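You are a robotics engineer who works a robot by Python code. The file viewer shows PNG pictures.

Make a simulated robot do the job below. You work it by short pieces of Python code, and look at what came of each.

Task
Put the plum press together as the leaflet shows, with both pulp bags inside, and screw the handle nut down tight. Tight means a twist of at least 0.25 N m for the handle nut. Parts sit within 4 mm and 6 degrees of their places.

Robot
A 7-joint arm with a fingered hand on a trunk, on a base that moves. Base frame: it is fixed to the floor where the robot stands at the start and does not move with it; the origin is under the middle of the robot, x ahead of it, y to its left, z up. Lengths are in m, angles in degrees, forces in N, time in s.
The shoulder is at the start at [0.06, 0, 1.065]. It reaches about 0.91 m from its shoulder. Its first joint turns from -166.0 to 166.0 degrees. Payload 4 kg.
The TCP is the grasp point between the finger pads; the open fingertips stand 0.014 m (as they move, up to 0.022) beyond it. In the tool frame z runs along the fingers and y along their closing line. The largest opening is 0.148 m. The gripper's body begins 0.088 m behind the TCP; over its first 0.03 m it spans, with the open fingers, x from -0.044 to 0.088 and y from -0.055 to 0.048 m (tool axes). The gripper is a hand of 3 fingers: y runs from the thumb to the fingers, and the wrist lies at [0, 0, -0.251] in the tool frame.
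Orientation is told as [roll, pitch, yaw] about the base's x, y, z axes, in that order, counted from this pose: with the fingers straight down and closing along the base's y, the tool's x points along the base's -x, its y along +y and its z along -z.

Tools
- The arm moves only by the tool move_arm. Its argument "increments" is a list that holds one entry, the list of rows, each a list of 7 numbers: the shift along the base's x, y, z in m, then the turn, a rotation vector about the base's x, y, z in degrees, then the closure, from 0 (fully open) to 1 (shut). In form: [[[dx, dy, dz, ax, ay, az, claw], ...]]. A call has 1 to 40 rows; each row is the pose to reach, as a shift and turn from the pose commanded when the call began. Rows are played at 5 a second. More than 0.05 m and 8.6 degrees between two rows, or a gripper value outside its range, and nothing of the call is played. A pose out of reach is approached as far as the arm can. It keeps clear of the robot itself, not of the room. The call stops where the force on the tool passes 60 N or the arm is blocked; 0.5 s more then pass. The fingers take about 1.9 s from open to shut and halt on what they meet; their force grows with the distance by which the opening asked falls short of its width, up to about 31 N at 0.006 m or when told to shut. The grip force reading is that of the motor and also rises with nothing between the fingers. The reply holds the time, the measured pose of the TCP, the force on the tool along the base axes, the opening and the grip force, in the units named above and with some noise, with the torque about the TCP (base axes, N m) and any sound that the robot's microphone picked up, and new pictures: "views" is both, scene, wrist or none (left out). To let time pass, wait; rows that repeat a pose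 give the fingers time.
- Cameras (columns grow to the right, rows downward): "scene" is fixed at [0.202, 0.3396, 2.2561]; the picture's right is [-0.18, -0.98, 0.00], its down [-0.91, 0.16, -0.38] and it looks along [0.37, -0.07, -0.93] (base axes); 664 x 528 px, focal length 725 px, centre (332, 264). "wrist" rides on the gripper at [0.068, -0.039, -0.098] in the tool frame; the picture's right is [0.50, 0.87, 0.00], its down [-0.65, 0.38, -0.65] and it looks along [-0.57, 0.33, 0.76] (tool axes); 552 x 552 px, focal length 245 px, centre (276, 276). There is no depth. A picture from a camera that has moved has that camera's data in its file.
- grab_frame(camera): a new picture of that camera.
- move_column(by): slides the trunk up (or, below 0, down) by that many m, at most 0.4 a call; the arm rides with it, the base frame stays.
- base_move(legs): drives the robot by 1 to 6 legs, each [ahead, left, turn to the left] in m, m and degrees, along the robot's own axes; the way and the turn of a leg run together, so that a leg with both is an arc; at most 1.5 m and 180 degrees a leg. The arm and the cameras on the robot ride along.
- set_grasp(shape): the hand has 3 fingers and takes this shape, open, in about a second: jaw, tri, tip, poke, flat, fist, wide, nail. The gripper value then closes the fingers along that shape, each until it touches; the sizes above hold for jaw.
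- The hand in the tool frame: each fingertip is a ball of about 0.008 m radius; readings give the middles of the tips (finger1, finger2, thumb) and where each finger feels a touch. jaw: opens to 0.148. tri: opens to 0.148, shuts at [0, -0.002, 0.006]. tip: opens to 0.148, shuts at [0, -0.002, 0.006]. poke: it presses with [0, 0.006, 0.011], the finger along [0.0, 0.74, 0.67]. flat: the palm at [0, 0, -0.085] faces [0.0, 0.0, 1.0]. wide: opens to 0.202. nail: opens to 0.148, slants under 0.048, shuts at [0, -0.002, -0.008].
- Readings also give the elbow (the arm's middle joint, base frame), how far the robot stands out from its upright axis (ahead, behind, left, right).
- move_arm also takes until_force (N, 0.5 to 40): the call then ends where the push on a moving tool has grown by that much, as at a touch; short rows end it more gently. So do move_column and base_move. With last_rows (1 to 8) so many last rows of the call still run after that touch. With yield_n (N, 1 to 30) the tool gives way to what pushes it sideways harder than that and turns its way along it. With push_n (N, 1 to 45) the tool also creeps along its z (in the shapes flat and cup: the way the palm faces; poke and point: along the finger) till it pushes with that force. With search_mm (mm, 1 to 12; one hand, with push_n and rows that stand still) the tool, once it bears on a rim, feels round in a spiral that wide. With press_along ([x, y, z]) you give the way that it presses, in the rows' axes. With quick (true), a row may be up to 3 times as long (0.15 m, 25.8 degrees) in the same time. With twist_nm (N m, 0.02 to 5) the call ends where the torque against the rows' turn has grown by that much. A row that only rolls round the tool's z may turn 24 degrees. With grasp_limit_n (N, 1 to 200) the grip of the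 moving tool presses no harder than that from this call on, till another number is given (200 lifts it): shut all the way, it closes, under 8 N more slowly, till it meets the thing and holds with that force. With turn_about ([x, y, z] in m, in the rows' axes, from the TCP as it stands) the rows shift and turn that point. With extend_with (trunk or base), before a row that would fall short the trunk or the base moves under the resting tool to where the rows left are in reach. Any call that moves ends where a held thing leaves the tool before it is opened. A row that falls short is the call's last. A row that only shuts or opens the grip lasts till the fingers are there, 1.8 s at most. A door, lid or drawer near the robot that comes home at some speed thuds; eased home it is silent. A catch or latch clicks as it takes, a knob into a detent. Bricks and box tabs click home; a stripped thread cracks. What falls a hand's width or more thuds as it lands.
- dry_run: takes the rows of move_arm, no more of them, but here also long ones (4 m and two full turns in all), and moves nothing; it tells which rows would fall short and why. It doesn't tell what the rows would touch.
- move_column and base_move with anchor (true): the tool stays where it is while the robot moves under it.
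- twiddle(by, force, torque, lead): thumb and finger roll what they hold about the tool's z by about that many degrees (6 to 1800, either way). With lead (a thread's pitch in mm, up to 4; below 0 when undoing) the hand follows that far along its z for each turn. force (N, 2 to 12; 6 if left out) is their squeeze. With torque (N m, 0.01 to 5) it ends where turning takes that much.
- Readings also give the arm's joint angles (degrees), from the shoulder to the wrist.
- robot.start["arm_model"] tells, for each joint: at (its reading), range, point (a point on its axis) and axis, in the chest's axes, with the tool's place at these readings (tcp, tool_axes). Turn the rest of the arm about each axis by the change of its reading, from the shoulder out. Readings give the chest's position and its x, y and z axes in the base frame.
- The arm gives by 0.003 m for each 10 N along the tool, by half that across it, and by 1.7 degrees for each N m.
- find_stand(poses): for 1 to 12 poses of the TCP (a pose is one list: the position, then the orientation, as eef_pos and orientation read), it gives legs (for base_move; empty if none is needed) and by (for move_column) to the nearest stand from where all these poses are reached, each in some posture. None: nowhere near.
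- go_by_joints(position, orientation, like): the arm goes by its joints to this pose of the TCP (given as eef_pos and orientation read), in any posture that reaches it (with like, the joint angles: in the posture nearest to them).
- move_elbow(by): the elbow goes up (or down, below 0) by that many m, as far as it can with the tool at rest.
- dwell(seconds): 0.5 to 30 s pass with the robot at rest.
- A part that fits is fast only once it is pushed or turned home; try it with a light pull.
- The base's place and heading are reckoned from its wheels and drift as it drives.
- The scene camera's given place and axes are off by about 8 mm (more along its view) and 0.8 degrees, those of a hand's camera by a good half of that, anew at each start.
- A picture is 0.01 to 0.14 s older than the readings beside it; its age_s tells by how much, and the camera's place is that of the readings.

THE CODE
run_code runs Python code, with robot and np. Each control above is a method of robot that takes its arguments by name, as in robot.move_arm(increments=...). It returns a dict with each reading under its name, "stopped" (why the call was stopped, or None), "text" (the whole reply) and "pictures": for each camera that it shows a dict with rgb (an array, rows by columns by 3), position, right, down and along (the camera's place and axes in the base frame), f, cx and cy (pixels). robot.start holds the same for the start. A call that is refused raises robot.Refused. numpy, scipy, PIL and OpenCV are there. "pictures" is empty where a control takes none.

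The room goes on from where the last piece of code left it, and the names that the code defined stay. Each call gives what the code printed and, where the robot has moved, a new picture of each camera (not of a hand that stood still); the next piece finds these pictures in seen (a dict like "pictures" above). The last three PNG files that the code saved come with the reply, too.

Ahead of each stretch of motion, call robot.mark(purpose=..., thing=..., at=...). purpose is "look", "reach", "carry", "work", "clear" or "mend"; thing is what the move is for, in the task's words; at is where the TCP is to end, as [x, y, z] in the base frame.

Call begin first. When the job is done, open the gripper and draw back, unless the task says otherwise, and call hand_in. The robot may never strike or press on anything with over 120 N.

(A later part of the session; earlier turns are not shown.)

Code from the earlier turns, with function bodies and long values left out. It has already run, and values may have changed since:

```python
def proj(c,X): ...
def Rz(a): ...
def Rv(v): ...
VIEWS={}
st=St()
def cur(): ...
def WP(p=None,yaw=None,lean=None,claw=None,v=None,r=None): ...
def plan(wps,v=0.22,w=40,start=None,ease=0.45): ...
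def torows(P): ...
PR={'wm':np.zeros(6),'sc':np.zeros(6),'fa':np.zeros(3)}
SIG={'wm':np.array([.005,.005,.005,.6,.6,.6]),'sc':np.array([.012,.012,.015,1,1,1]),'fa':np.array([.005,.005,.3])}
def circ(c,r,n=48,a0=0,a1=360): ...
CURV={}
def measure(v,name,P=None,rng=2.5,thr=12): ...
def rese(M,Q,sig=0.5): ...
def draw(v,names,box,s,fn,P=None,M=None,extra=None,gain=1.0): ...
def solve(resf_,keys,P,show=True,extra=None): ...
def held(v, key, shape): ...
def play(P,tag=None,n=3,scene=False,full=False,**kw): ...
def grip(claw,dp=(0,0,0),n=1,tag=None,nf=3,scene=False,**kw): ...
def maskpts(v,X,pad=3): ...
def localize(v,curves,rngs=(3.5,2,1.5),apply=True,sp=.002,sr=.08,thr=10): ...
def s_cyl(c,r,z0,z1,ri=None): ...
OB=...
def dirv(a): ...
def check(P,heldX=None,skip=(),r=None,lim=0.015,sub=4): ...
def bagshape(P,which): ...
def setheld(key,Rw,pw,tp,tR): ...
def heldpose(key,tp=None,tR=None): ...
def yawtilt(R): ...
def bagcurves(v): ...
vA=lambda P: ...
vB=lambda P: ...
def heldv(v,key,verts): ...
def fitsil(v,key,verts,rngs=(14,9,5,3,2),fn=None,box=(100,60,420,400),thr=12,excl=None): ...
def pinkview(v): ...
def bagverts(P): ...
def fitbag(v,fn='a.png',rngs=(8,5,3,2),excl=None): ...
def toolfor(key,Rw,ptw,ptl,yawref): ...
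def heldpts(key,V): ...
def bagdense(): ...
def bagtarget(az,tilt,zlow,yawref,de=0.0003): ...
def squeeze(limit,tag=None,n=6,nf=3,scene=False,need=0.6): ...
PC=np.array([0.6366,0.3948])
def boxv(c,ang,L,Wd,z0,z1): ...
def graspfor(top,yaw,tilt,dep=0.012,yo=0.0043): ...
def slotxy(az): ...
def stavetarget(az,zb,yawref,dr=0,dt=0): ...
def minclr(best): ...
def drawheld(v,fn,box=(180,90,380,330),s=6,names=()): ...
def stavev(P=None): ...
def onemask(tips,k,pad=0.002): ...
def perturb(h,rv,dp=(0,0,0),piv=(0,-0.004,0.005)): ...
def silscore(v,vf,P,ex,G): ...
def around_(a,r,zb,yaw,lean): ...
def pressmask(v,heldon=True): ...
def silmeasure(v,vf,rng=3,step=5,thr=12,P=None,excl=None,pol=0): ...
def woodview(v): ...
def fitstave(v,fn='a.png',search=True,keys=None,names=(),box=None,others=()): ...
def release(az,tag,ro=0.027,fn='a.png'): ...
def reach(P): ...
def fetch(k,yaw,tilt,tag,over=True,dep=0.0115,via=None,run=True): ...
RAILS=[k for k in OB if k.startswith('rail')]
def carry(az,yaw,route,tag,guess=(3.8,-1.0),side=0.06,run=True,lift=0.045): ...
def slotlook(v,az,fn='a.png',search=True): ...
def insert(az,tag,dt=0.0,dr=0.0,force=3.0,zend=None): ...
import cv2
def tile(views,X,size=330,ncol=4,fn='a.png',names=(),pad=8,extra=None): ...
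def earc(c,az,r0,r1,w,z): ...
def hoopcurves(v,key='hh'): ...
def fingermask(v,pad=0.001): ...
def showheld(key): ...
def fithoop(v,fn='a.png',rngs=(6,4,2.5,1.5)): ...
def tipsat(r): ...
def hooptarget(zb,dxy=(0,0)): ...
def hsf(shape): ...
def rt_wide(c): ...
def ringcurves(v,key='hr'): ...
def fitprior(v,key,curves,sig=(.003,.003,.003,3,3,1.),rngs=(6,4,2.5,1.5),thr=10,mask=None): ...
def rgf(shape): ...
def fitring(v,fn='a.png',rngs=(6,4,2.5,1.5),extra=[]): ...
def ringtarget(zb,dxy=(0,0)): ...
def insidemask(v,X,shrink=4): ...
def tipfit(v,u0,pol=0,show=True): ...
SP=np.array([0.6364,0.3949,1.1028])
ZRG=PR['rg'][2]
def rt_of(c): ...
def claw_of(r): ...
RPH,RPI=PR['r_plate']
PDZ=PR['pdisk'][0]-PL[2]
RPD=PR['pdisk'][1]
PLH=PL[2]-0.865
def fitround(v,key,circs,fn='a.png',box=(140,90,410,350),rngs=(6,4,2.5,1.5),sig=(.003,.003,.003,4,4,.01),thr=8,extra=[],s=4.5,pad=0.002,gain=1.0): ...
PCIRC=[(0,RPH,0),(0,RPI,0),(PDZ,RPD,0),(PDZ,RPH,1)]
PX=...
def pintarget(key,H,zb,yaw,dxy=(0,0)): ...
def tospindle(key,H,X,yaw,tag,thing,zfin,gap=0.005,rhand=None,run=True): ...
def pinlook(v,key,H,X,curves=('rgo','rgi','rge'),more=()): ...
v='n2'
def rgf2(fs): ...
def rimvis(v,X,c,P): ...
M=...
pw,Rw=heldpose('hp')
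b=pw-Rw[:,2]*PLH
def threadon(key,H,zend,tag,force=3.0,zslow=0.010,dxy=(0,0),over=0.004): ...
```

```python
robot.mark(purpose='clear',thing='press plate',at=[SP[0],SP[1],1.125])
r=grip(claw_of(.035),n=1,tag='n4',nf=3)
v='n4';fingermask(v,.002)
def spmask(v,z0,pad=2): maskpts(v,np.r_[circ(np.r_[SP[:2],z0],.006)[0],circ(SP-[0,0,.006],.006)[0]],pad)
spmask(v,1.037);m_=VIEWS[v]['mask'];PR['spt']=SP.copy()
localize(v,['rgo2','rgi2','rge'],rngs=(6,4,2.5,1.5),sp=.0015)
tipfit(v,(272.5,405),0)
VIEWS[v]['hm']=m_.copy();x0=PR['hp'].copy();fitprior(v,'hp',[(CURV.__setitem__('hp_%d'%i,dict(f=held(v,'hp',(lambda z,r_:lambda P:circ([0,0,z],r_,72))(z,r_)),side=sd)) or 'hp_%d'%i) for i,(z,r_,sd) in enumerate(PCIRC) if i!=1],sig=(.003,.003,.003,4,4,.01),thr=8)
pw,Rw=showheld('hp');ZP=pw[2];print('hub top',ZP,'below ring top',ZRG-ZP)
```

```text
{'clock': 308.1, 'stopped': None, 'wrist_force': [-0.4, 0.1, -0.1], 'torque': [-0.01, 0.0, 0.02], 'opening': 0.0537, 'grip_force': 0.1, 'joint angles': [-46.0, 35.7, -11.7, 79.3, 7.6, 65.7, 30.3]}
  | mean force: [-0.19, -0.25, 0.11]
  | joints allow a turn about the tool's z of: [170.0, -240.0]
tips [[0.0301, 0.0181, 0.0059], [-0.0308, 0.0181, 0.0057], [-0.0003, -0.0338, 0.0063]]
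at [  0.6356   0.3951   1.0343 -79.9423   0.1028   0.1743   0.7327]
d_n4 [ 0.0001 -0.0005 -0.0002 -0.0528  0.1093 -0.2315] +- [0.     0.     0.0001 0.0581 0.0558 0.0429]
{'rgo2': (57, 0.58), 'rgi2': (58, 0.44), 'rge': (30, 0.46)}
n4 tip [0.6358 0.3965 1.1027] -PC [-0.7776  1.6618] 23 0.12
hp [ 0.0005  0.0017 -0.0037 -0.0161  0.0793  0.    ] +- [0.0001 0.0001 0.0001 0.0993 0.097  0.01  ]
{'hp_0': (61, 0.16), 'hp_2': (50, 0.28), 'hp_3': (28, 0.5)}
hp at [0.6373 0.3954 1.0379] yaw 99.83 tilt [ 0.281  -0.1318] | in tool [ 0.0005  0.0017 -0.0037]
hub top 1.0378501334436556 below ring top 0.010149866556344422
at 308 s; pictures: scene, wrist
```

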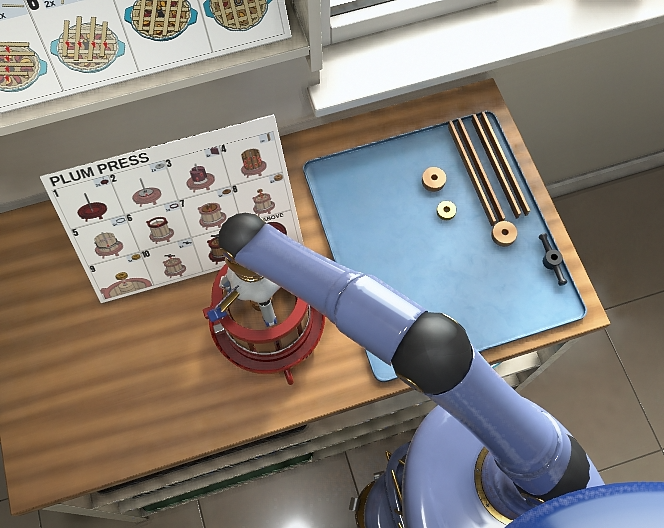

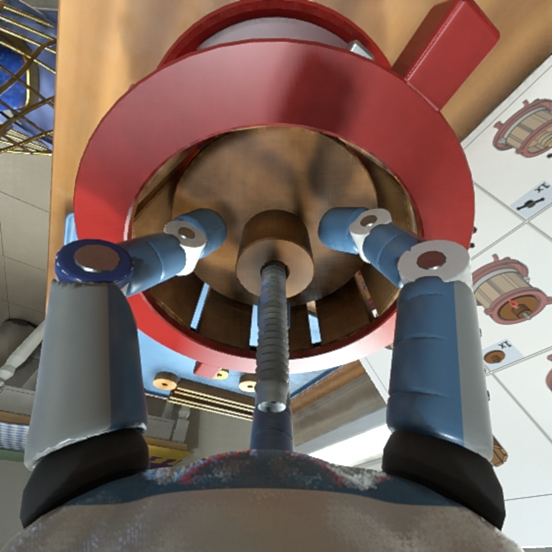

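```python
OB['platehub2']=s_cyl(SP,RPH,1.0,ZP);OB['plate2']=s_cyl(SP,RPD,0.996,ZP+PDZ)
def pickplan(c,zt,yaw,ro,v2=.07):
    p=st.p.copy();g=np.r_[c[:2],zt];d=g-p;d[2]=0;d/=np.linalg.norm(d);c0=cur()
    wps=[WP(np.r_[p[:2],max(1.128,p[2]+.03)],v=.13,r=.018),WP(np.r_[(p+d*.15)[:2],1.128],c0[3]+(yaw-c0[3])*.3,(0,0),v=.24,r=.07),WP(g-d*.008+[0,0,.055],yaw,(0,0),claw_of(ro),v=.24,r=.035),WP(g,v=v2)]
    return plan(wps),g
BA=PR['p_blockA'].copy()
for yw in(-110,-100,-90,-80,-70,-60,-50):
    x=np.r_[BA[:2],0.8808,yw,0,0,claw_of(.040)];print(yw,end=' ');check(np.array([x,x]),lim=.02,skip=['tray','blockA'])
```

```text
-110 clear: {'railL-1/f1': (18.1, 0.0), 'railL1/f1': (-0.9, 0.0), 'railR-1/f2': (13.9, 0.0), 'railR1/f2': (13.5, 0.0)} rows 2
-100 clear: {'railL1/f1': (4.7, 0.0), 'railR-1/f2': (6.1, 0.0), 'railR1/f2': (4.6, 0.0)} rows 2
-90 clear: {'railL1/f1': (9.4, 0.0), 'railR-1/f2': (2.0, 0.0), 'railR1/f2': (-4.3, 0.0)} rows 2
-80 clear: {'railL-1/f2': (15.5, 0.0), 'railL1/f1': (14.4, 0.0), 'railR-1/f2': (4.9, 0.0), 'railR1/f2': (-9.7, 0.0)} rows 2
-70 clear: {'railL-1/f2': (10.8, 0.0), 'railL1/f1': (19.5, 0.0), 'railR-1/f2': (10.3, 0.0), 'railR1/f2': (-7.7, 0.0)} rows 2
-60 clear: {'railL-1/f2': (5.7, 0.0), 'railR-1/f2': (17.0, 0.0), 'railR1/f2': (-1.8, 0.0)} rows 2
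-50 clear: {'railL-1/f2': (-0.2, 0.0), 'railL1/f2': (18.8, 0.0), 'railR1/f2': (5.7, 0.0)} rows 2
at 308 s; pictures: none, as the robot has not moved
```

```python
RB=[]
for k in RAILS:
    d=dict(zip(OB[k].__code__.co_freevars,[c.cell_contents for c in OB[k].__closure__]));print(k,d);RB.append(boxv(d['c'],d['ang'],d['L'],d['Wd'],d['z0'],d['z1']))
RB=np.concatenate(RB)
draw('g9',['blockA_o'],(270,20,470,220),5,'a.png',extra=RB)
draw('n2_s',['blockA_o'],(470,180,560,270),9,'b.png',extra=RB)
```

```text
railL-1 {'L': 0.25, 'Wd': 0.006, 'ang': 7.55, 'c': array([ 0.8887, -0.0919,  0.998 ]), 'z0': 0.865, 'z1': 0.89}
railL1 {'L': 0.25, 'Wd': 0.006, 'ang': 7.55, 'c': array([ 0.8862, -0.0731,  0.998 ]), 'z0': 0.865, 'z1': 0.89}
railR-1 {'L': 0.25, 'Wd': 0.006, 'ang': 7.55, 'c': array([ 0.8955, -0.146 ,  0.998 ]), 'z0': 0.865, 'z1': 0.89}
railR1 {'L': 0.25, 'Wd': 0.006, 'ang': 7.55, 'c': array([ 0.893 , -0.1272,  0.998 ]), 'z0': 0.865, 'z1': 0.89}
at 308 s; pictures: a.png, b.png
```

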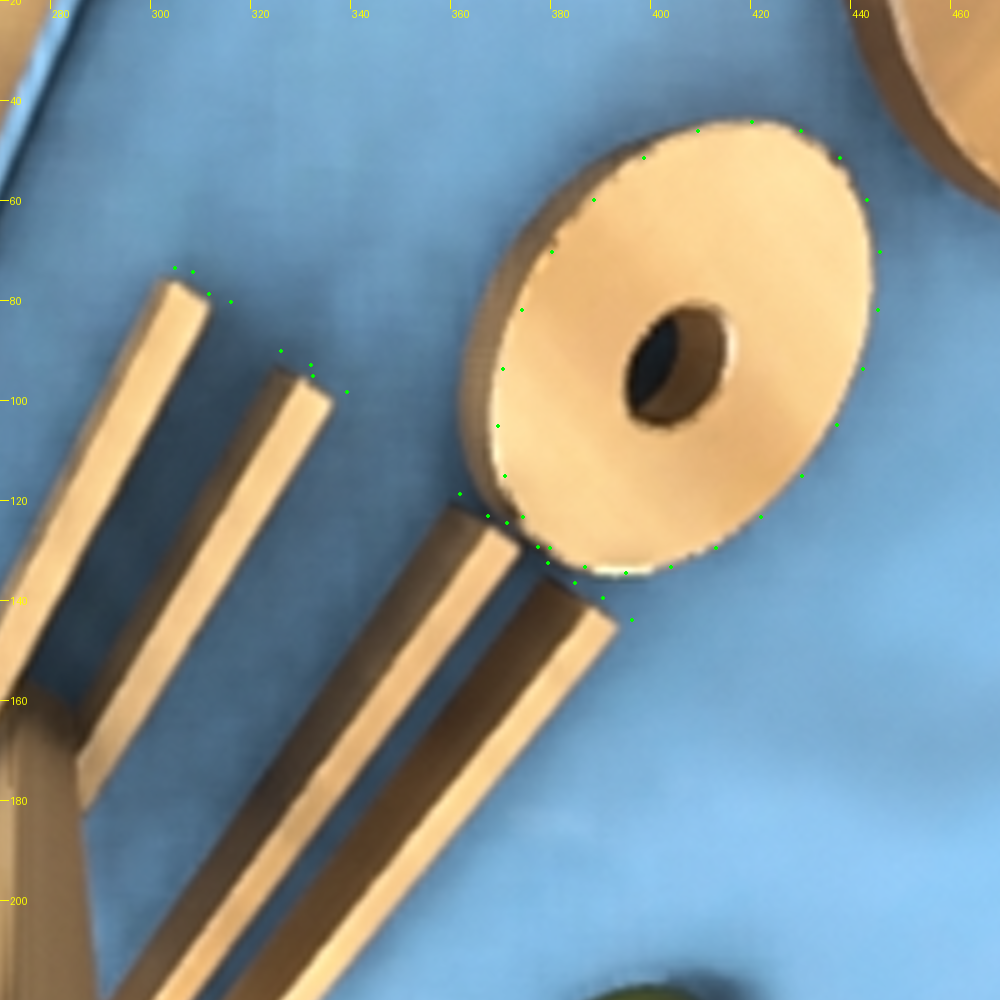

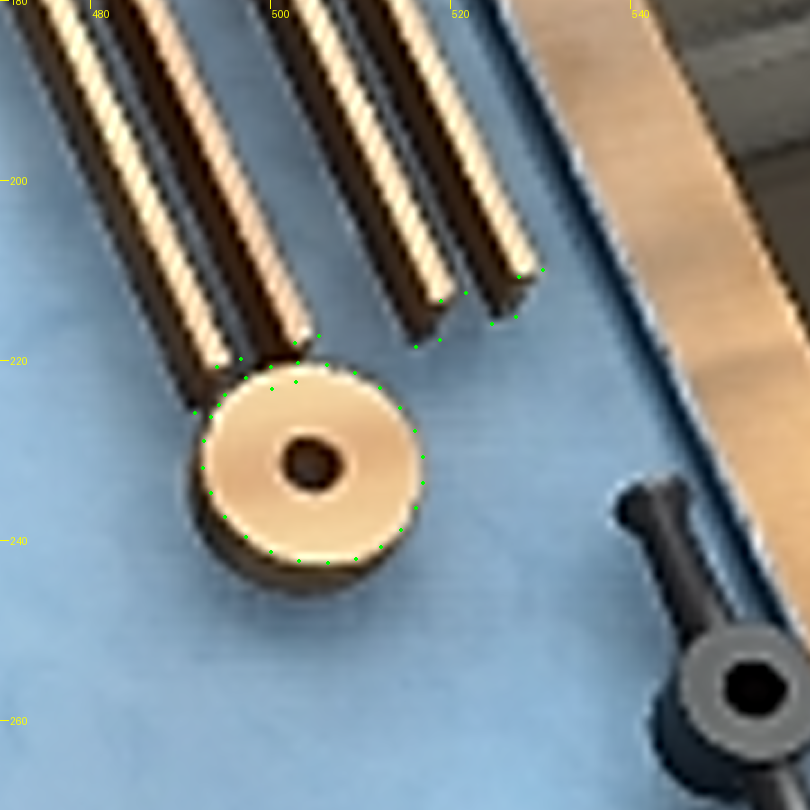

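```python
P,g=pickplan(BA,0.8810,-100,.0395)
best=check(P,lim=.015,skip=['tray']);print(reach(P));rr=robot.dry_run(increments=[torows(P[:40])])['text'].split('\n')[0];print(rr)
if minclr(best)>0.002 and 'every row' in rr:
    robot.mark(purpose='reach',thing='wooden block',at=g.tolist())
    r=play(P,'o0',n=3,scene=True);print(st.last['fingertips'])
    BH=0.0170;RB_,RBI=0.0248,0.0070
    BCIRC=[(0,RB_,0),(0,RBI,0),(-BH,RB_,1)]
    setheld('hk',Rz(cur()[3]+180),BA,st.p,st.R);fitround('o0','hk',BCIRC,sig=(.002,.002,.002,.2,.2,.01),box=(180,170,370,340),s=6,rngs=(4,2.5,1.5))
```

```text
clear: {'spindle/f1': (13.8, 4.25), 'blockA/f2': (4.9, 18.25), 'railL1/f1': (4.3, 20.0), 'railR-1/f2': (6.3, 20.0), 'railR1/f2': (4.6, 20.0), 't64/f1': (8.4, 0.0), 't100/f1': (14.3, 0.0), 't172/th': (9.1, 0.0), 't316/f2': (8.3, 0.0), 't280/f2': (13.7, 0.0), 't208/th': (9.2, 0.0), 'ring2/th': (5.4, 0.0), 'platehub2/f1': (7.1, 0.0)} rows 21
0.5789780202519126
every row is in reach
{'clock': 312.6, 'stopped': None, 'wrist_force': [0.3, -0.4, 0.4], 'torque': [0.02, -0.03, -0.02], 'opening': 0.0618, 'grip_force': 0.0, 'joint angles': [6.8, 44.3, -19.3, 97.5, 20.3, 41.6, -19.6]}
  | joints allow a turn about the tool's z of: [220.0, -210.0]
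at [  0.7381  -0.1042   0.8809 -99.9121   0.024   -0.0141   0.6881] err mm [-0.  -0.1 -0.1] deg [ 0.09  0.02 -0.01]
[[0.0342, 0.0204, 0.0056], [-0.0336, 0.0205, 0.0062], [0.0002, -0.0384, 0.0056]]
hk [-0.0006  0.0011  0.0002  0.1902 -0.2896 -0.    ] +- [0.0001 0.0001 0.0002 0.1793 0.1704 0.01  ]
{'hk_0': (55, 0.35), 'hk_1': (24, 0.44), 'hk_2': (20, 0.28)}
hk at [ 0.7391 -0.105   0.8807] yaw 80.09 tilt [0.2231 0.2285] | in tool [-0.0006  0.0011  0.0002]
at 313 s; pictures: scene, wrist, a.png
```

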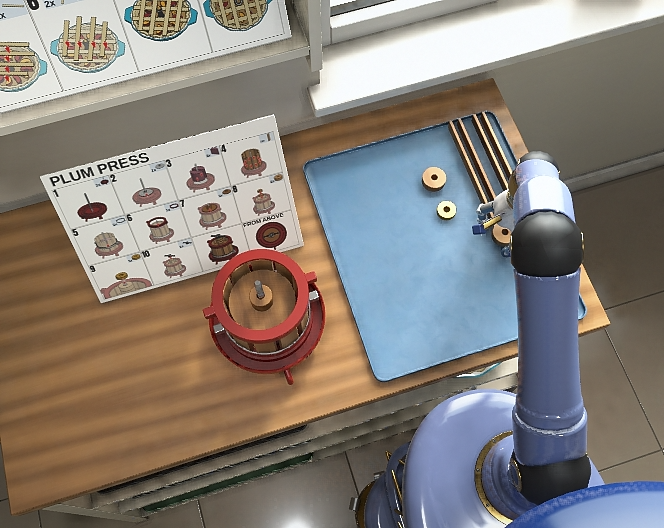

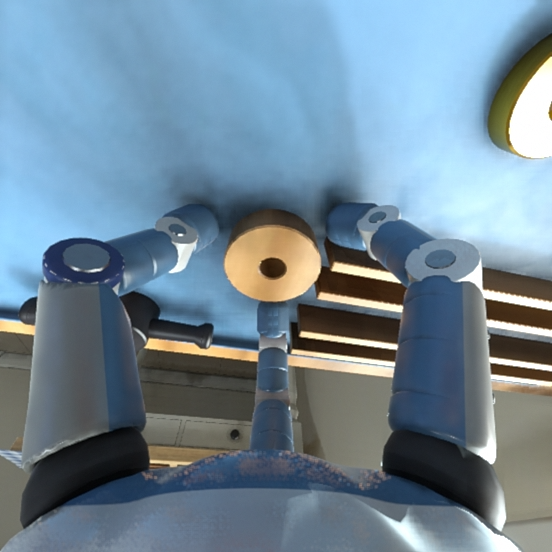

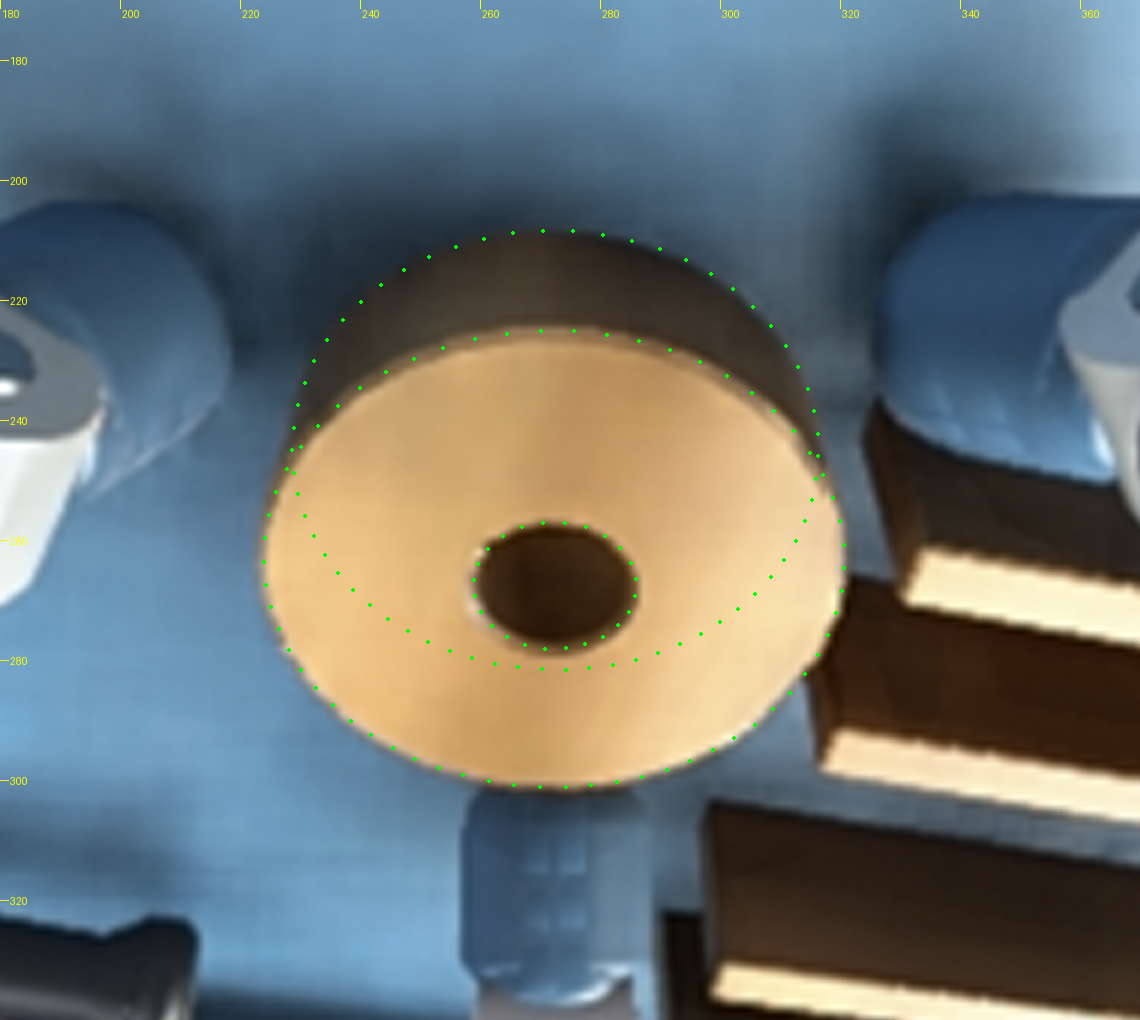

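```python
r=grip(1.0,dp=np.array([0,0,-.0008]),n=5,tag='o1',nf=2,grasp_limit_n=9)
if r['grip_force']<5.5: r=grip(1.0,n=3,tag='o1',nf=2)
fitround('o1','hk',BCIRC,None,sig=(.002,.002,.002,1,1,.01),rngs=(4,2.5,1.5));OB.pop('blockA')
BX=np.concatenate([circ([0,0,z],r_,36)[0] for z,r_ in((0,RB_),(-BH,RB_),(-BH,.016),(-BH,.007))])
def tospindle(key,H,X,yaw,tag,thing,zfin,gap=0.005,rhand=None,run=True,lift=(0,0,.035)):
    fp,fy,fl=pintarget(key,H,SP[2]+gap,yaw);p=st.p.copy();d=(fp-p);d[2]=0;L=np.linalg.norm(d);d/=L;c=cur()
    top=fp[2]+.016;cl=.075+np.hypot(X[:,0],X[:,1]).max()
    wps=[WP(p+lift,v=.1,r=.018),WP(np.r_[(fp-d*(cl+.015))[:2],top],c[3]+(fy-c[3])*.75,fl,v=.24,r=.08),WP(np.r_[fp[:2],top],fy,fl,v=.16,r=.014),WP(fp,v=.04)]
    P=plan(wps,ease=.5);best=check(P[2:],heldpts(key,X),r=rhand,lim=.02,skip=['tray','trayrim']);print(reach(P));rr=robot.dry_run(increments=[torows(P[:40])])['text'].split('\n')[0];print(rr)
    if not run or minclr(best)<0.0015 or 'every row' not in rr:return None
    robot.mark(purpose='carry',thing=thing,at=[SP[0],SP[1],float(fp[2]-SP[2]-gap+zfin)])
    r=play(P,tag,n=5,scene=True);print(st.last['fingertips']);return r
r=tospindle('hk',BH,BX,-80,'o2','wooden block',ZP,rhand=.0315,lift=(-.004,0,.048))
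if r: fitround('o2','hk',BCIRC,box=(150,40,400,330),extra=['rgo2','rgi2','rge'],s=4.2,rngs=(4,2.5,1.5))
```

```text
{'clock': 314.7, 'stopped': None, 'wrist_force': [-0.5, 0.0, -0.4], 'torque': [0.0, -0.02, 0.0], 'opening': 0.0448, 'grip_force': 9.2, 'joint angles': [6.8, 44.3, -19.2, 97.5, 20.4, 41.5, -19.6]}
  | mean force: [0.01, 0.6, -0.17]
  | touch: [[0.0223, 0.011, 0.0061], [-0.0202, 0.0122, 0.0059], [0.0012, -0.0251, 0.0054]]
  | joints allow a turn about the tool's z of: [220.0, -210.0]
tips [[0.0258, 0.015, 0.0064], [-0.0247, 0.0142, 0.0059], [-0.0009, -0.0301, 0.0057]]
at [  0.7383  -0.1041   0.8802 -99.8326   0.0316  -0.0772   1.    ]
hk [ 0.      0.0001 -0.0009  0.71   -0.7707  0.    ] +- [0.0001 0.0001 0.0002 0.4169 0.3451 0.01  ]
{'hk_0': (39, 0.14), 'hk_1': (24, 0.39), 'hk_2': (12, 0.17)}
hk at [ 0.7384 -0.104   0.8811] yaw 80.17 tilt [0.7539 0.6065] | in tool [ 0.      0.0001 -0.0009]
clear: {'spindle/held': (3.9, 17.0), 'railL-1/held': (7.3, 0.0), 'railL1/f1': (10.9, 0.0), 'railL1/held': (7.6, 0.0)} rows 18
0.5859887807323715
every row is in reach
{'clock': 319.0, 'stopped': None, 'wrist_force': [0.2, 0.4, -0.5], 'torque': [-0.01, -0.03, 0.03], 'opening': 0.0448, 'grip_force': 9.3, 'joint angles': [-44.7, 31.4, -10.2, 70.3, 5.9, 77.7, 31.9]}
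  | touch: [[0.0219, 0.0107, 0.006], [-0.0193, 0.0107, 0.0061], [0.0009, -0.0253, 0.0048]]
  | joints allow a turn about the tool's z of: [160.0, -220.0]
at [  0.6363   0.395    1.1242 -80.0742   1.0542  -0.3855   1.    ] err mm [-0.1  0.1  0.3] deg [-0.08  0.17  0.18]
[[0.0258, 0.0136, 0.0065], [-0.0247, 0.0142, 0.0059], [-0.0009, -0.0301, 0.0057]]
hk [ 0.     -0.0003 -0.0014  1.1475  1.833   0.    ] +- [0.0001 0.0001 0.0002 0.3774 0.321  0.01  ]
{'hk_0': (38, 0.13), 'hk_1': (24, 0.7), 'hk_2': (14, 0.13)}
hk at [0.636  0.3949 1.1255] yaw 99.93 tilt [ 1.0608 -2.6606] | in tool [ 0.     -0.0003 -0.0014]
at 319 s; pictures: scene, wrist, a.png
```

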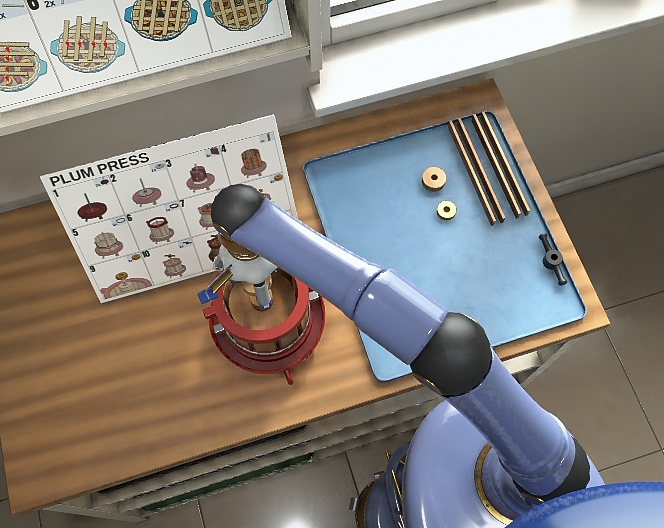

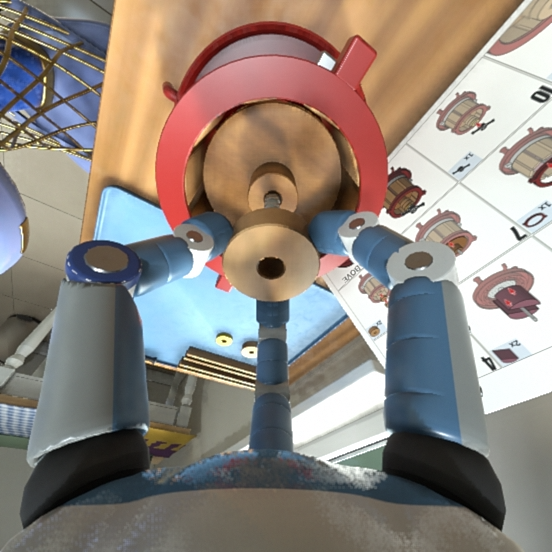

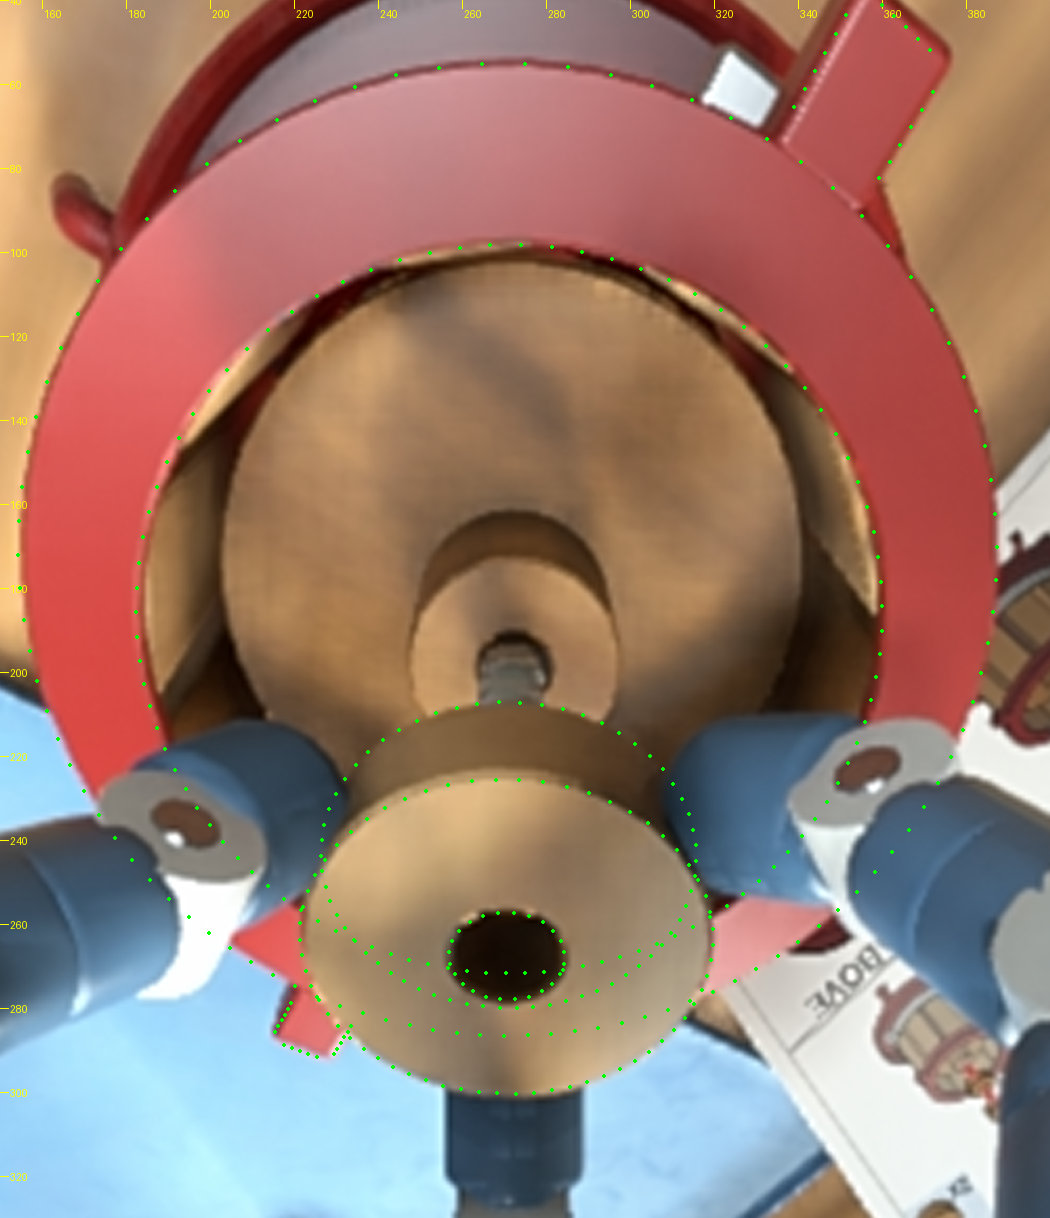

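```python
fitround('o2','hk',BCIRC,None,sig=(.002,.002,.002,.3,.3,.01),rngs=(2.5,1.5));PR['hk'][3:5]*=0.5
off=pinlook('o2','hk',BH,BX,curves=('rgo2','rgi2','rge','rimv'))
if np.hypot(*off[:2])<0.003:
    r,z=threadon('hk',BH,ZP,'o3',force=3.0)
```

```text
hk [ 0.0001 -0.0003 -0.0014  1.1658  1.8225  0.    ] +- [0.0001 0.0001 0.0002 0.2314 0.215  0.01  ]
{'hk_0': (38, 0.14), 'hk_1': (24, 0.73), 'hk_2': (14, 0.13)}
hk at [0.636  0.3949 1.1256] yaw 99.93 tilt [ 1.077  -2.6471] | in tool [ 0.0001 -0.0003 -0.0014]
d_o2 [-0.0004 -0.0001  0.0005  0.0569  0.0031  0.0026] +- [0.0001 0.0001 0.0002 0.0552 0.0521 0.0538]
{'rgo2': (56, 0.36), 'rgi2': (50, 0.45), 'rge': (28, 0.31), 'rimv': (19, 0.1)}
hole bottom - tip (mm) [-0.9   0.46  6.27] tilt [ 0.35 -1.91]
rows 20
{'clock': 323.3, 'stopped': "stopped in row 19: the force on the tool changed by as much as was asked; the commanded pose now lies on the row's line, as far along as the tool got", 'wrist_force': [0.4, -1.4, 1.3], 'torque': [0.03, 0.03, 0.02], 'opening': 0.0447, 'grip_force': 9.0, 'joint angles': [-46.8, 34.7, -11.9, 77.3, 5.9, 68.5, 31.9]}
  | touch: [[0.0215, 0.0113, 0.0064], [-0.0197, 0.0108, 0.007], [0.002, -0.0263, 0.0064]]
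  | joints allow a turn about the tool's z of: [170.0, -240.0]
  | stopped in row 19: the force on the tool changed by as much as was asked; the commanded pose now lies on the row's line, as far along as the tool got
at [  0.6367   0.3955   1.0551 -80.2194  -0.7118  -0.9186   1.    ] err mm [-0.   0.6  5.6] deg [-0.16  0.09 -0.19]
[[0.0258, 0.0136, 0.0065], [-0.0247, 0.0142, 0.0059], [-0.0009, -0.0301, 0.0057]]
bottom z 1.0395 (expected 1.0379)
at 323 s; pictures: scene, wrist
```

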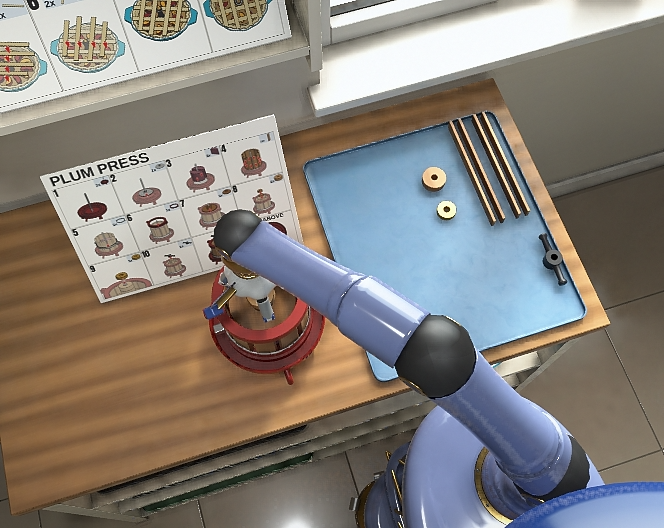

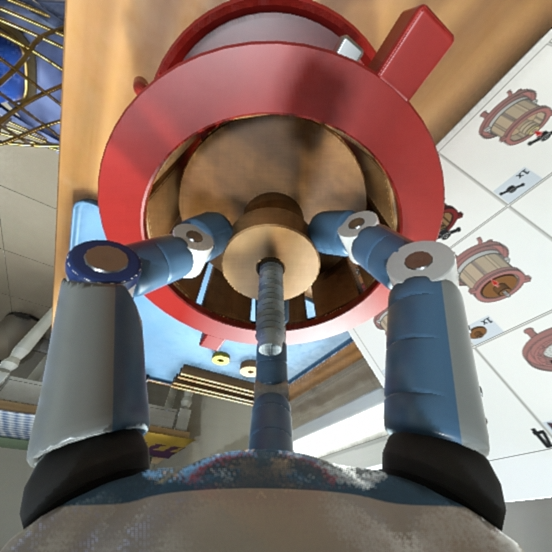

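```python
def letgo(key,circs,ro,tag,thing,ztop):
    robot.mark(purpose='clear',thing=thing,at=[SP[0],SP[1],1.128])
    r=grip(claw_of(ro),n=1,tag=tag,nf=3);v=tag;fingermask(v,.002);spmask(v,ztop);m_=VIEWS[v]['mask'].copy()
    maskpts(v,np.r_[circ(np.r_[SP[:2],ztop],.026)[0],circ(np.r_[SP[:2],ZP],.026)[0]],2)
    localize(v,['rgo2','rgi2','rge'],rngs=(6,4,2.5,1.5),sp=.0015);VIEWS[v]['hm']=m_;names=[]
    for i,(z,r_,sd) in enumerate(circs):
        if r_<.01:continue
        n='%s_%d'%(key,i);CURV[n]=dict(f=held(v,key,(lambda z,r_:lambda P:circ([0,0,z],r_,72))(z,r_)),side=sd);names.append(n)
    setheld(key,Rz(cur()[3]+180),np.r_[SP[:2],ztop],st.p,st.R)
    fitprior(v,key,names,sig=(.002,.002,.003,.3,.3,.01),thr=8,rngs=(4,2.5,1.5));pw,Rw=showheld(key);draw(v,names,(190,170,360,370),5,'a.png');return pw
pw=letgo('hk',BCIRC,.0395,'o4','wooden block',ZP+BH);ZB1=pw[2];print(ZB1,ZB1-ZP)
OB['b1']=s_cyl(SP,RB_,ZP,ZB1)
BB=PR['p_blockB'].copy()
for yw in(-110,-95,-80,-65,-50):
    x=np.r_[BB[:2],0.8802,yw,0,0,claw_of(.040)];print(yw,end=' ');check(np.array([x,x]),lim=.03,skip=['tray','blockB'])
```

```text
{'clock': 324.6, 'stopped': None, 'wrist_force': [-0.9, 0.3, 1.5], 'torque': [-0.01, -0.02, 0.05], 'opening': 0.0623, 'grip_force': 0.0, 'joint angles': [-46.8, 34.7, -11.9, 77.3, 5.8, 68.5, 32.0]}
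  | mean force: [0.3, -0.21, 0.66]
  | joints allow a turn about the tool's z of: [170.0, -240.0]
tips [[0.033, 0.0206, 0.0062], [-0.0341, 0.0192, 0.006], [-0.0005, -0.0405, 0.0067]]
at [  0.6367   0.3955   1.055  -80.2206  -0.7406  -0.9378   0.6881]
d_o4 [ 0.     -0.0008 -0.0005 -0.0593  0.0098 -0.1124] +- [0.0001 0.     0.0001 0.0578 0.0588 0.0428]
{'rgo2': (69, 0.41), 'rgi2': (63, 0.42), 'rge': (33, 0.22)}
hk [ 0.0002 -0.0006 -0.0015  0.6186  0.4874 -0.    ] +- [0.0001 0.0001 0.0002 0.2064 0.2112 0.01  ]
{'hk_0': (56, 0.2), 'hk_2': (27, 0.13)}
hk at [0.6361 0.3947 1.056 ] yaw 99.67 tilt [-0.2349  0.4252] | in tool [ 0.0002 -0.0006 -0.0015]
1.0560247881053804 0.018174654661724743
-110 clear: {'washer/th': (13.0, 0.0), 'railL1/f2': (13.9, 0.0)} rows 2
-95 clear: {'washer/th': (5.0, 0.0), 'railL1/f2': (16.3, 0.0)} rows 2
-80 clear: {'washer/th': (2.7, 0.0), 'railL1/f2': (22.0, 0.0)} rows 2
-65 clear: {'washer/th': (6.8, 0.0)} rows 2
-50 clear: {'washer/th': (15.9, 0.0)} rows 2
at 325 s; pictures: scene, wrist, a.png
```

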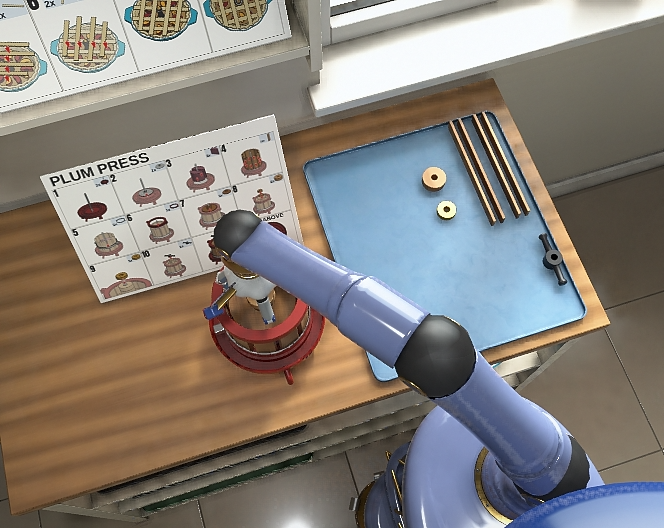

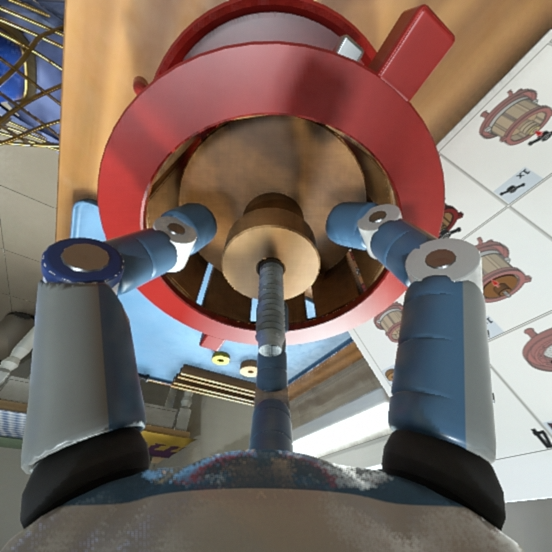

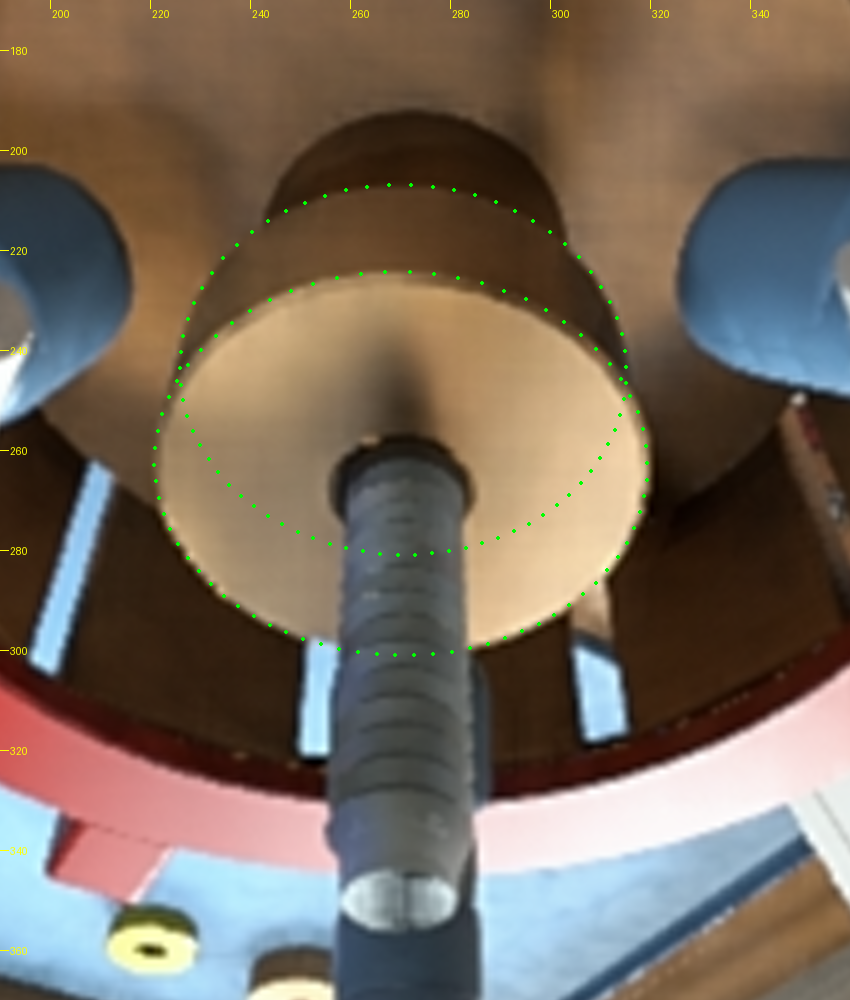

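```python
P,g=pickplan(BB,0.8805,-55,.0395)
best=check(P,lim=.015,skip=['tray']);print(reach(P));rr=robot.dry_run(increments=[torows(P[:40])])['text'].split('\n')[0];print(rr)
if minclr(best)>0.002 and 'every row' in rr:
    robot.mark(purpose='reach',thing='wooden block',at=g.tolist())
    r=play(P,'q0',n=3,scene=True);print(st.last['fingertips'])
    setheld('hk',Rz(cur()[3]+180),BB,st.p,st.R);fitround('q0','hk',BCIRC,sig=(.002,.002,.002,.2,.2,.01),box=(180,170,370,340),s=5,rngs=(4,2.5,1.5))
```

```text
clear: {'blockB/f2': (5.5, 16.25), 'washer/th': (12.8, 18.0), 'ring2/th': (14.7, 0.0), 'b1/th': (6.3, 0.0)} rows 19
0.6245170485918139
every row is in reach
{'clock': 328.8, 'stopped': None, 'wrist_force': [0.1, -0.3, 0.1], 'torque': [0.0, -0.01, 0.02], 'opening': 0.0624, 'grip_force': 0.0, 'joint angles': [4.1, 64.6, -7.5, 52.5, 7.2, 63.3, -38.8]}
  | joints allow a turn about the tool's z of: [230.0, -150.0]
at [  0.8864   0.008    0.8807 -54.9414  -0.1462   0.107    0.6881] err mm [-0.1  0.1  0.2] deg [ 0.06 -0.15  0.11]
[[0.033, 0.0206, 0.0062], [-0.0341, 0.0192, 0.006], [-0.0005, -0.0405, 0.0067]]
hk [-0.0022  0.001   0.0007  0.0023  0.2967 -0.    ] +- [0.0001 0.0001 0.0002 0.1707 0.1724 0.01  ]
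{'hk_0': (55, 0.17), 'hk_1': (24, 0.55), 'hk_2': (24, 1.21)}
hk at [0.8885 0.0068 0.8799] yaw 125.06 tilt [ 0.2792 -0.0953] | in tool [-0.0022  0.001   0.0007]
at 329 s; pictures: scene, wrist, a.png
```

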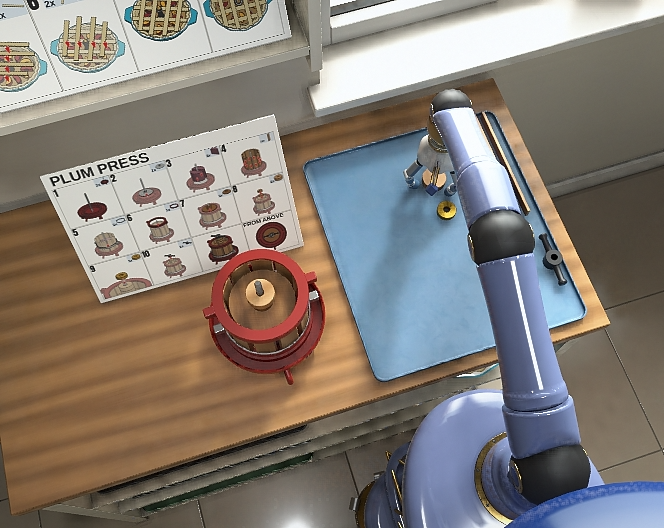

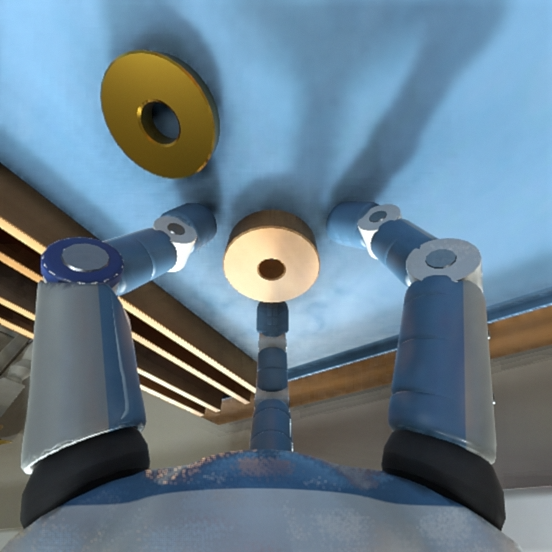

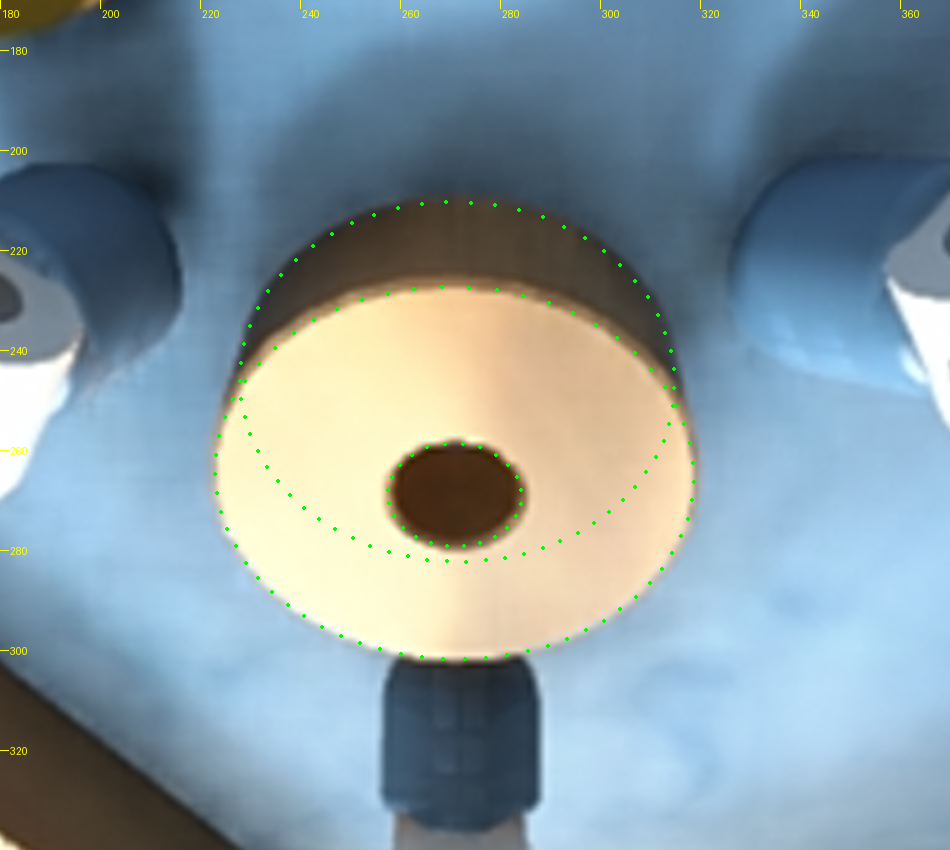

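```python
r=grip(1.0,dp=np.array([.0008,-.0006,-.0006]),n=5,tag='q1',nf=2,grasp_limit_n=9)
if r['grip_force']<5.5: r=grip(1.0,n=3,tag='q1',nf=2)
PR['hk']=np.array([0,0,-.001,0,0,0.])
fitround('q1','hk',BCIRC,None,sig=(.002,.002,.002,.1,.1,.01),rngs=(4,2.5,1.5));OB.pop('blockB');PR['hk'][3:5]=0
r=tospindle('hk',BH,BX,-65,'q2','wooden block',ZB1,rhand=.0315,lift=(0,0,.04))
if r:
    fitround('q2','hk',BCIRC,box=(150,40,400,330),extra=['rgo2','rgi2','rge'],s=4.2,rngs=(4,2.5,1.5),sig=(.002,.002,.002,.1,.1,.01));PR['hk'][3:5]*=.3
    off=pinlook('q2','hk',BH,BX,curves=('rgo2','rgi2','rge','rimv'))
```

```text
{'clock': 330.9, 'stopped': None, 'wrist_force': [-0.2, -0.2, 0.2], 'torque': [0.0, 0.01, -0.03], 'opening': 0.0442, 'grip_force': 9.2, 'joint angles': [4.2, 64.9, -7.5, 52.0, 7.2, 63.6, -38.8]}
  | mean force: [-0.09, 0.18, 0.01]
  | touch: [[0.0212, 0.0117, 0.0061], [-0.0208, 0.0114, 0.0064], [-0.0013, -0.0245, 0.0065]]
  | joints allow a turn about the tool's z of: [230.0, -150.0]
tips [[0.0254, 0.0138, 0.0064], [-0.0245, 0.0146, 0.0056], [-0.0005, -0.0313, 0.0064]]
at [  0.8872   0.0075   0.8801 -54.8993  -0.2469   0.1805   1.    ]
hk [-0.0001 -0.0004 -0.0011  0.0249  0.0458  0.    ] +- [0.0001 0.0001 0.0002 0.0979 0.0976 0.01  ]
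{'hk_0': (39, 0.49), 'hk_1': (24, 0.57), 'hk_2': (16, 0.29)}
hk at [0.8869 0.0072 0.8811] yaw 125.10 tilt [0.2272 0.2237] | in tool [-0.0001 -0.0004 -0.0011]
clear: {'spindle/held': (3.9, 15.0)} rows 16
0.6260419050056749
every row is in reach
{'clock': 335.0, 'stopped': None, 'wrist_force': [0.4, -1.0, -0.6], 'torque': [0.0, -0.02, 0.0], 'opening': 0.0441, 'grip_force': 9.6, 'joint angles': [-43.8, 32.1, -8.5, 68.7, 4.3, 79.4, 17.7]}
  | touch: [[0.02, 0.0117, 0.0066], [-0.0219, 0.01, 0.0053], [-0.0006, -0.0248, 0.0057]]
  | joints allow a turn about the tool's z of: [170.0, -210.0]
at [  0.6363   0.3947   1.1243 -65.0283  -0.0876  -0.0692   1.    ] err mm [-0.4 -0.5  0.5] deg [-0.03 -0.09 -0.07]
[[0.0254, 0.0138, 0.0064], [-0.0259, 0.0141, 0.0057], [-0.0005, -0.0313, 0.0064]]
hk [-0.0003 -0.0006 -0.0015  0.032   0.0874 -0.    ] +- [0.0001 0.0001 0.0002 0.0981 0.0982 0.01  ]
{'hk_0': (40, 0.55), 'hk_1': (24, 0.55), 'hk_2': (15, 0.28)}
hk at [0.6359 0.3942 1.1258] yaw 114.97 tilt [-0.0033  0.0219] | in tool [-0.0003 -0.0006 -0.0015]
d_q2 [-0.0002 -0.0007 -0.0003  0.0654 -0.0742 -0.0011] +- [0.0001 0.0001 0.0002 0.0572 0.0503 0.0568]
{'rgo2': (58, 0.36), 'rgi2': (52, 0.5), 'rge': (27, 0.5), 'rimv': (22, 0.28)}
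hole bottom - tip (mm) [-0.67 -1.4   5.67] tilt [-0.12  0.  ]
at 335 s; pictures: scene, wrist, a.png
```

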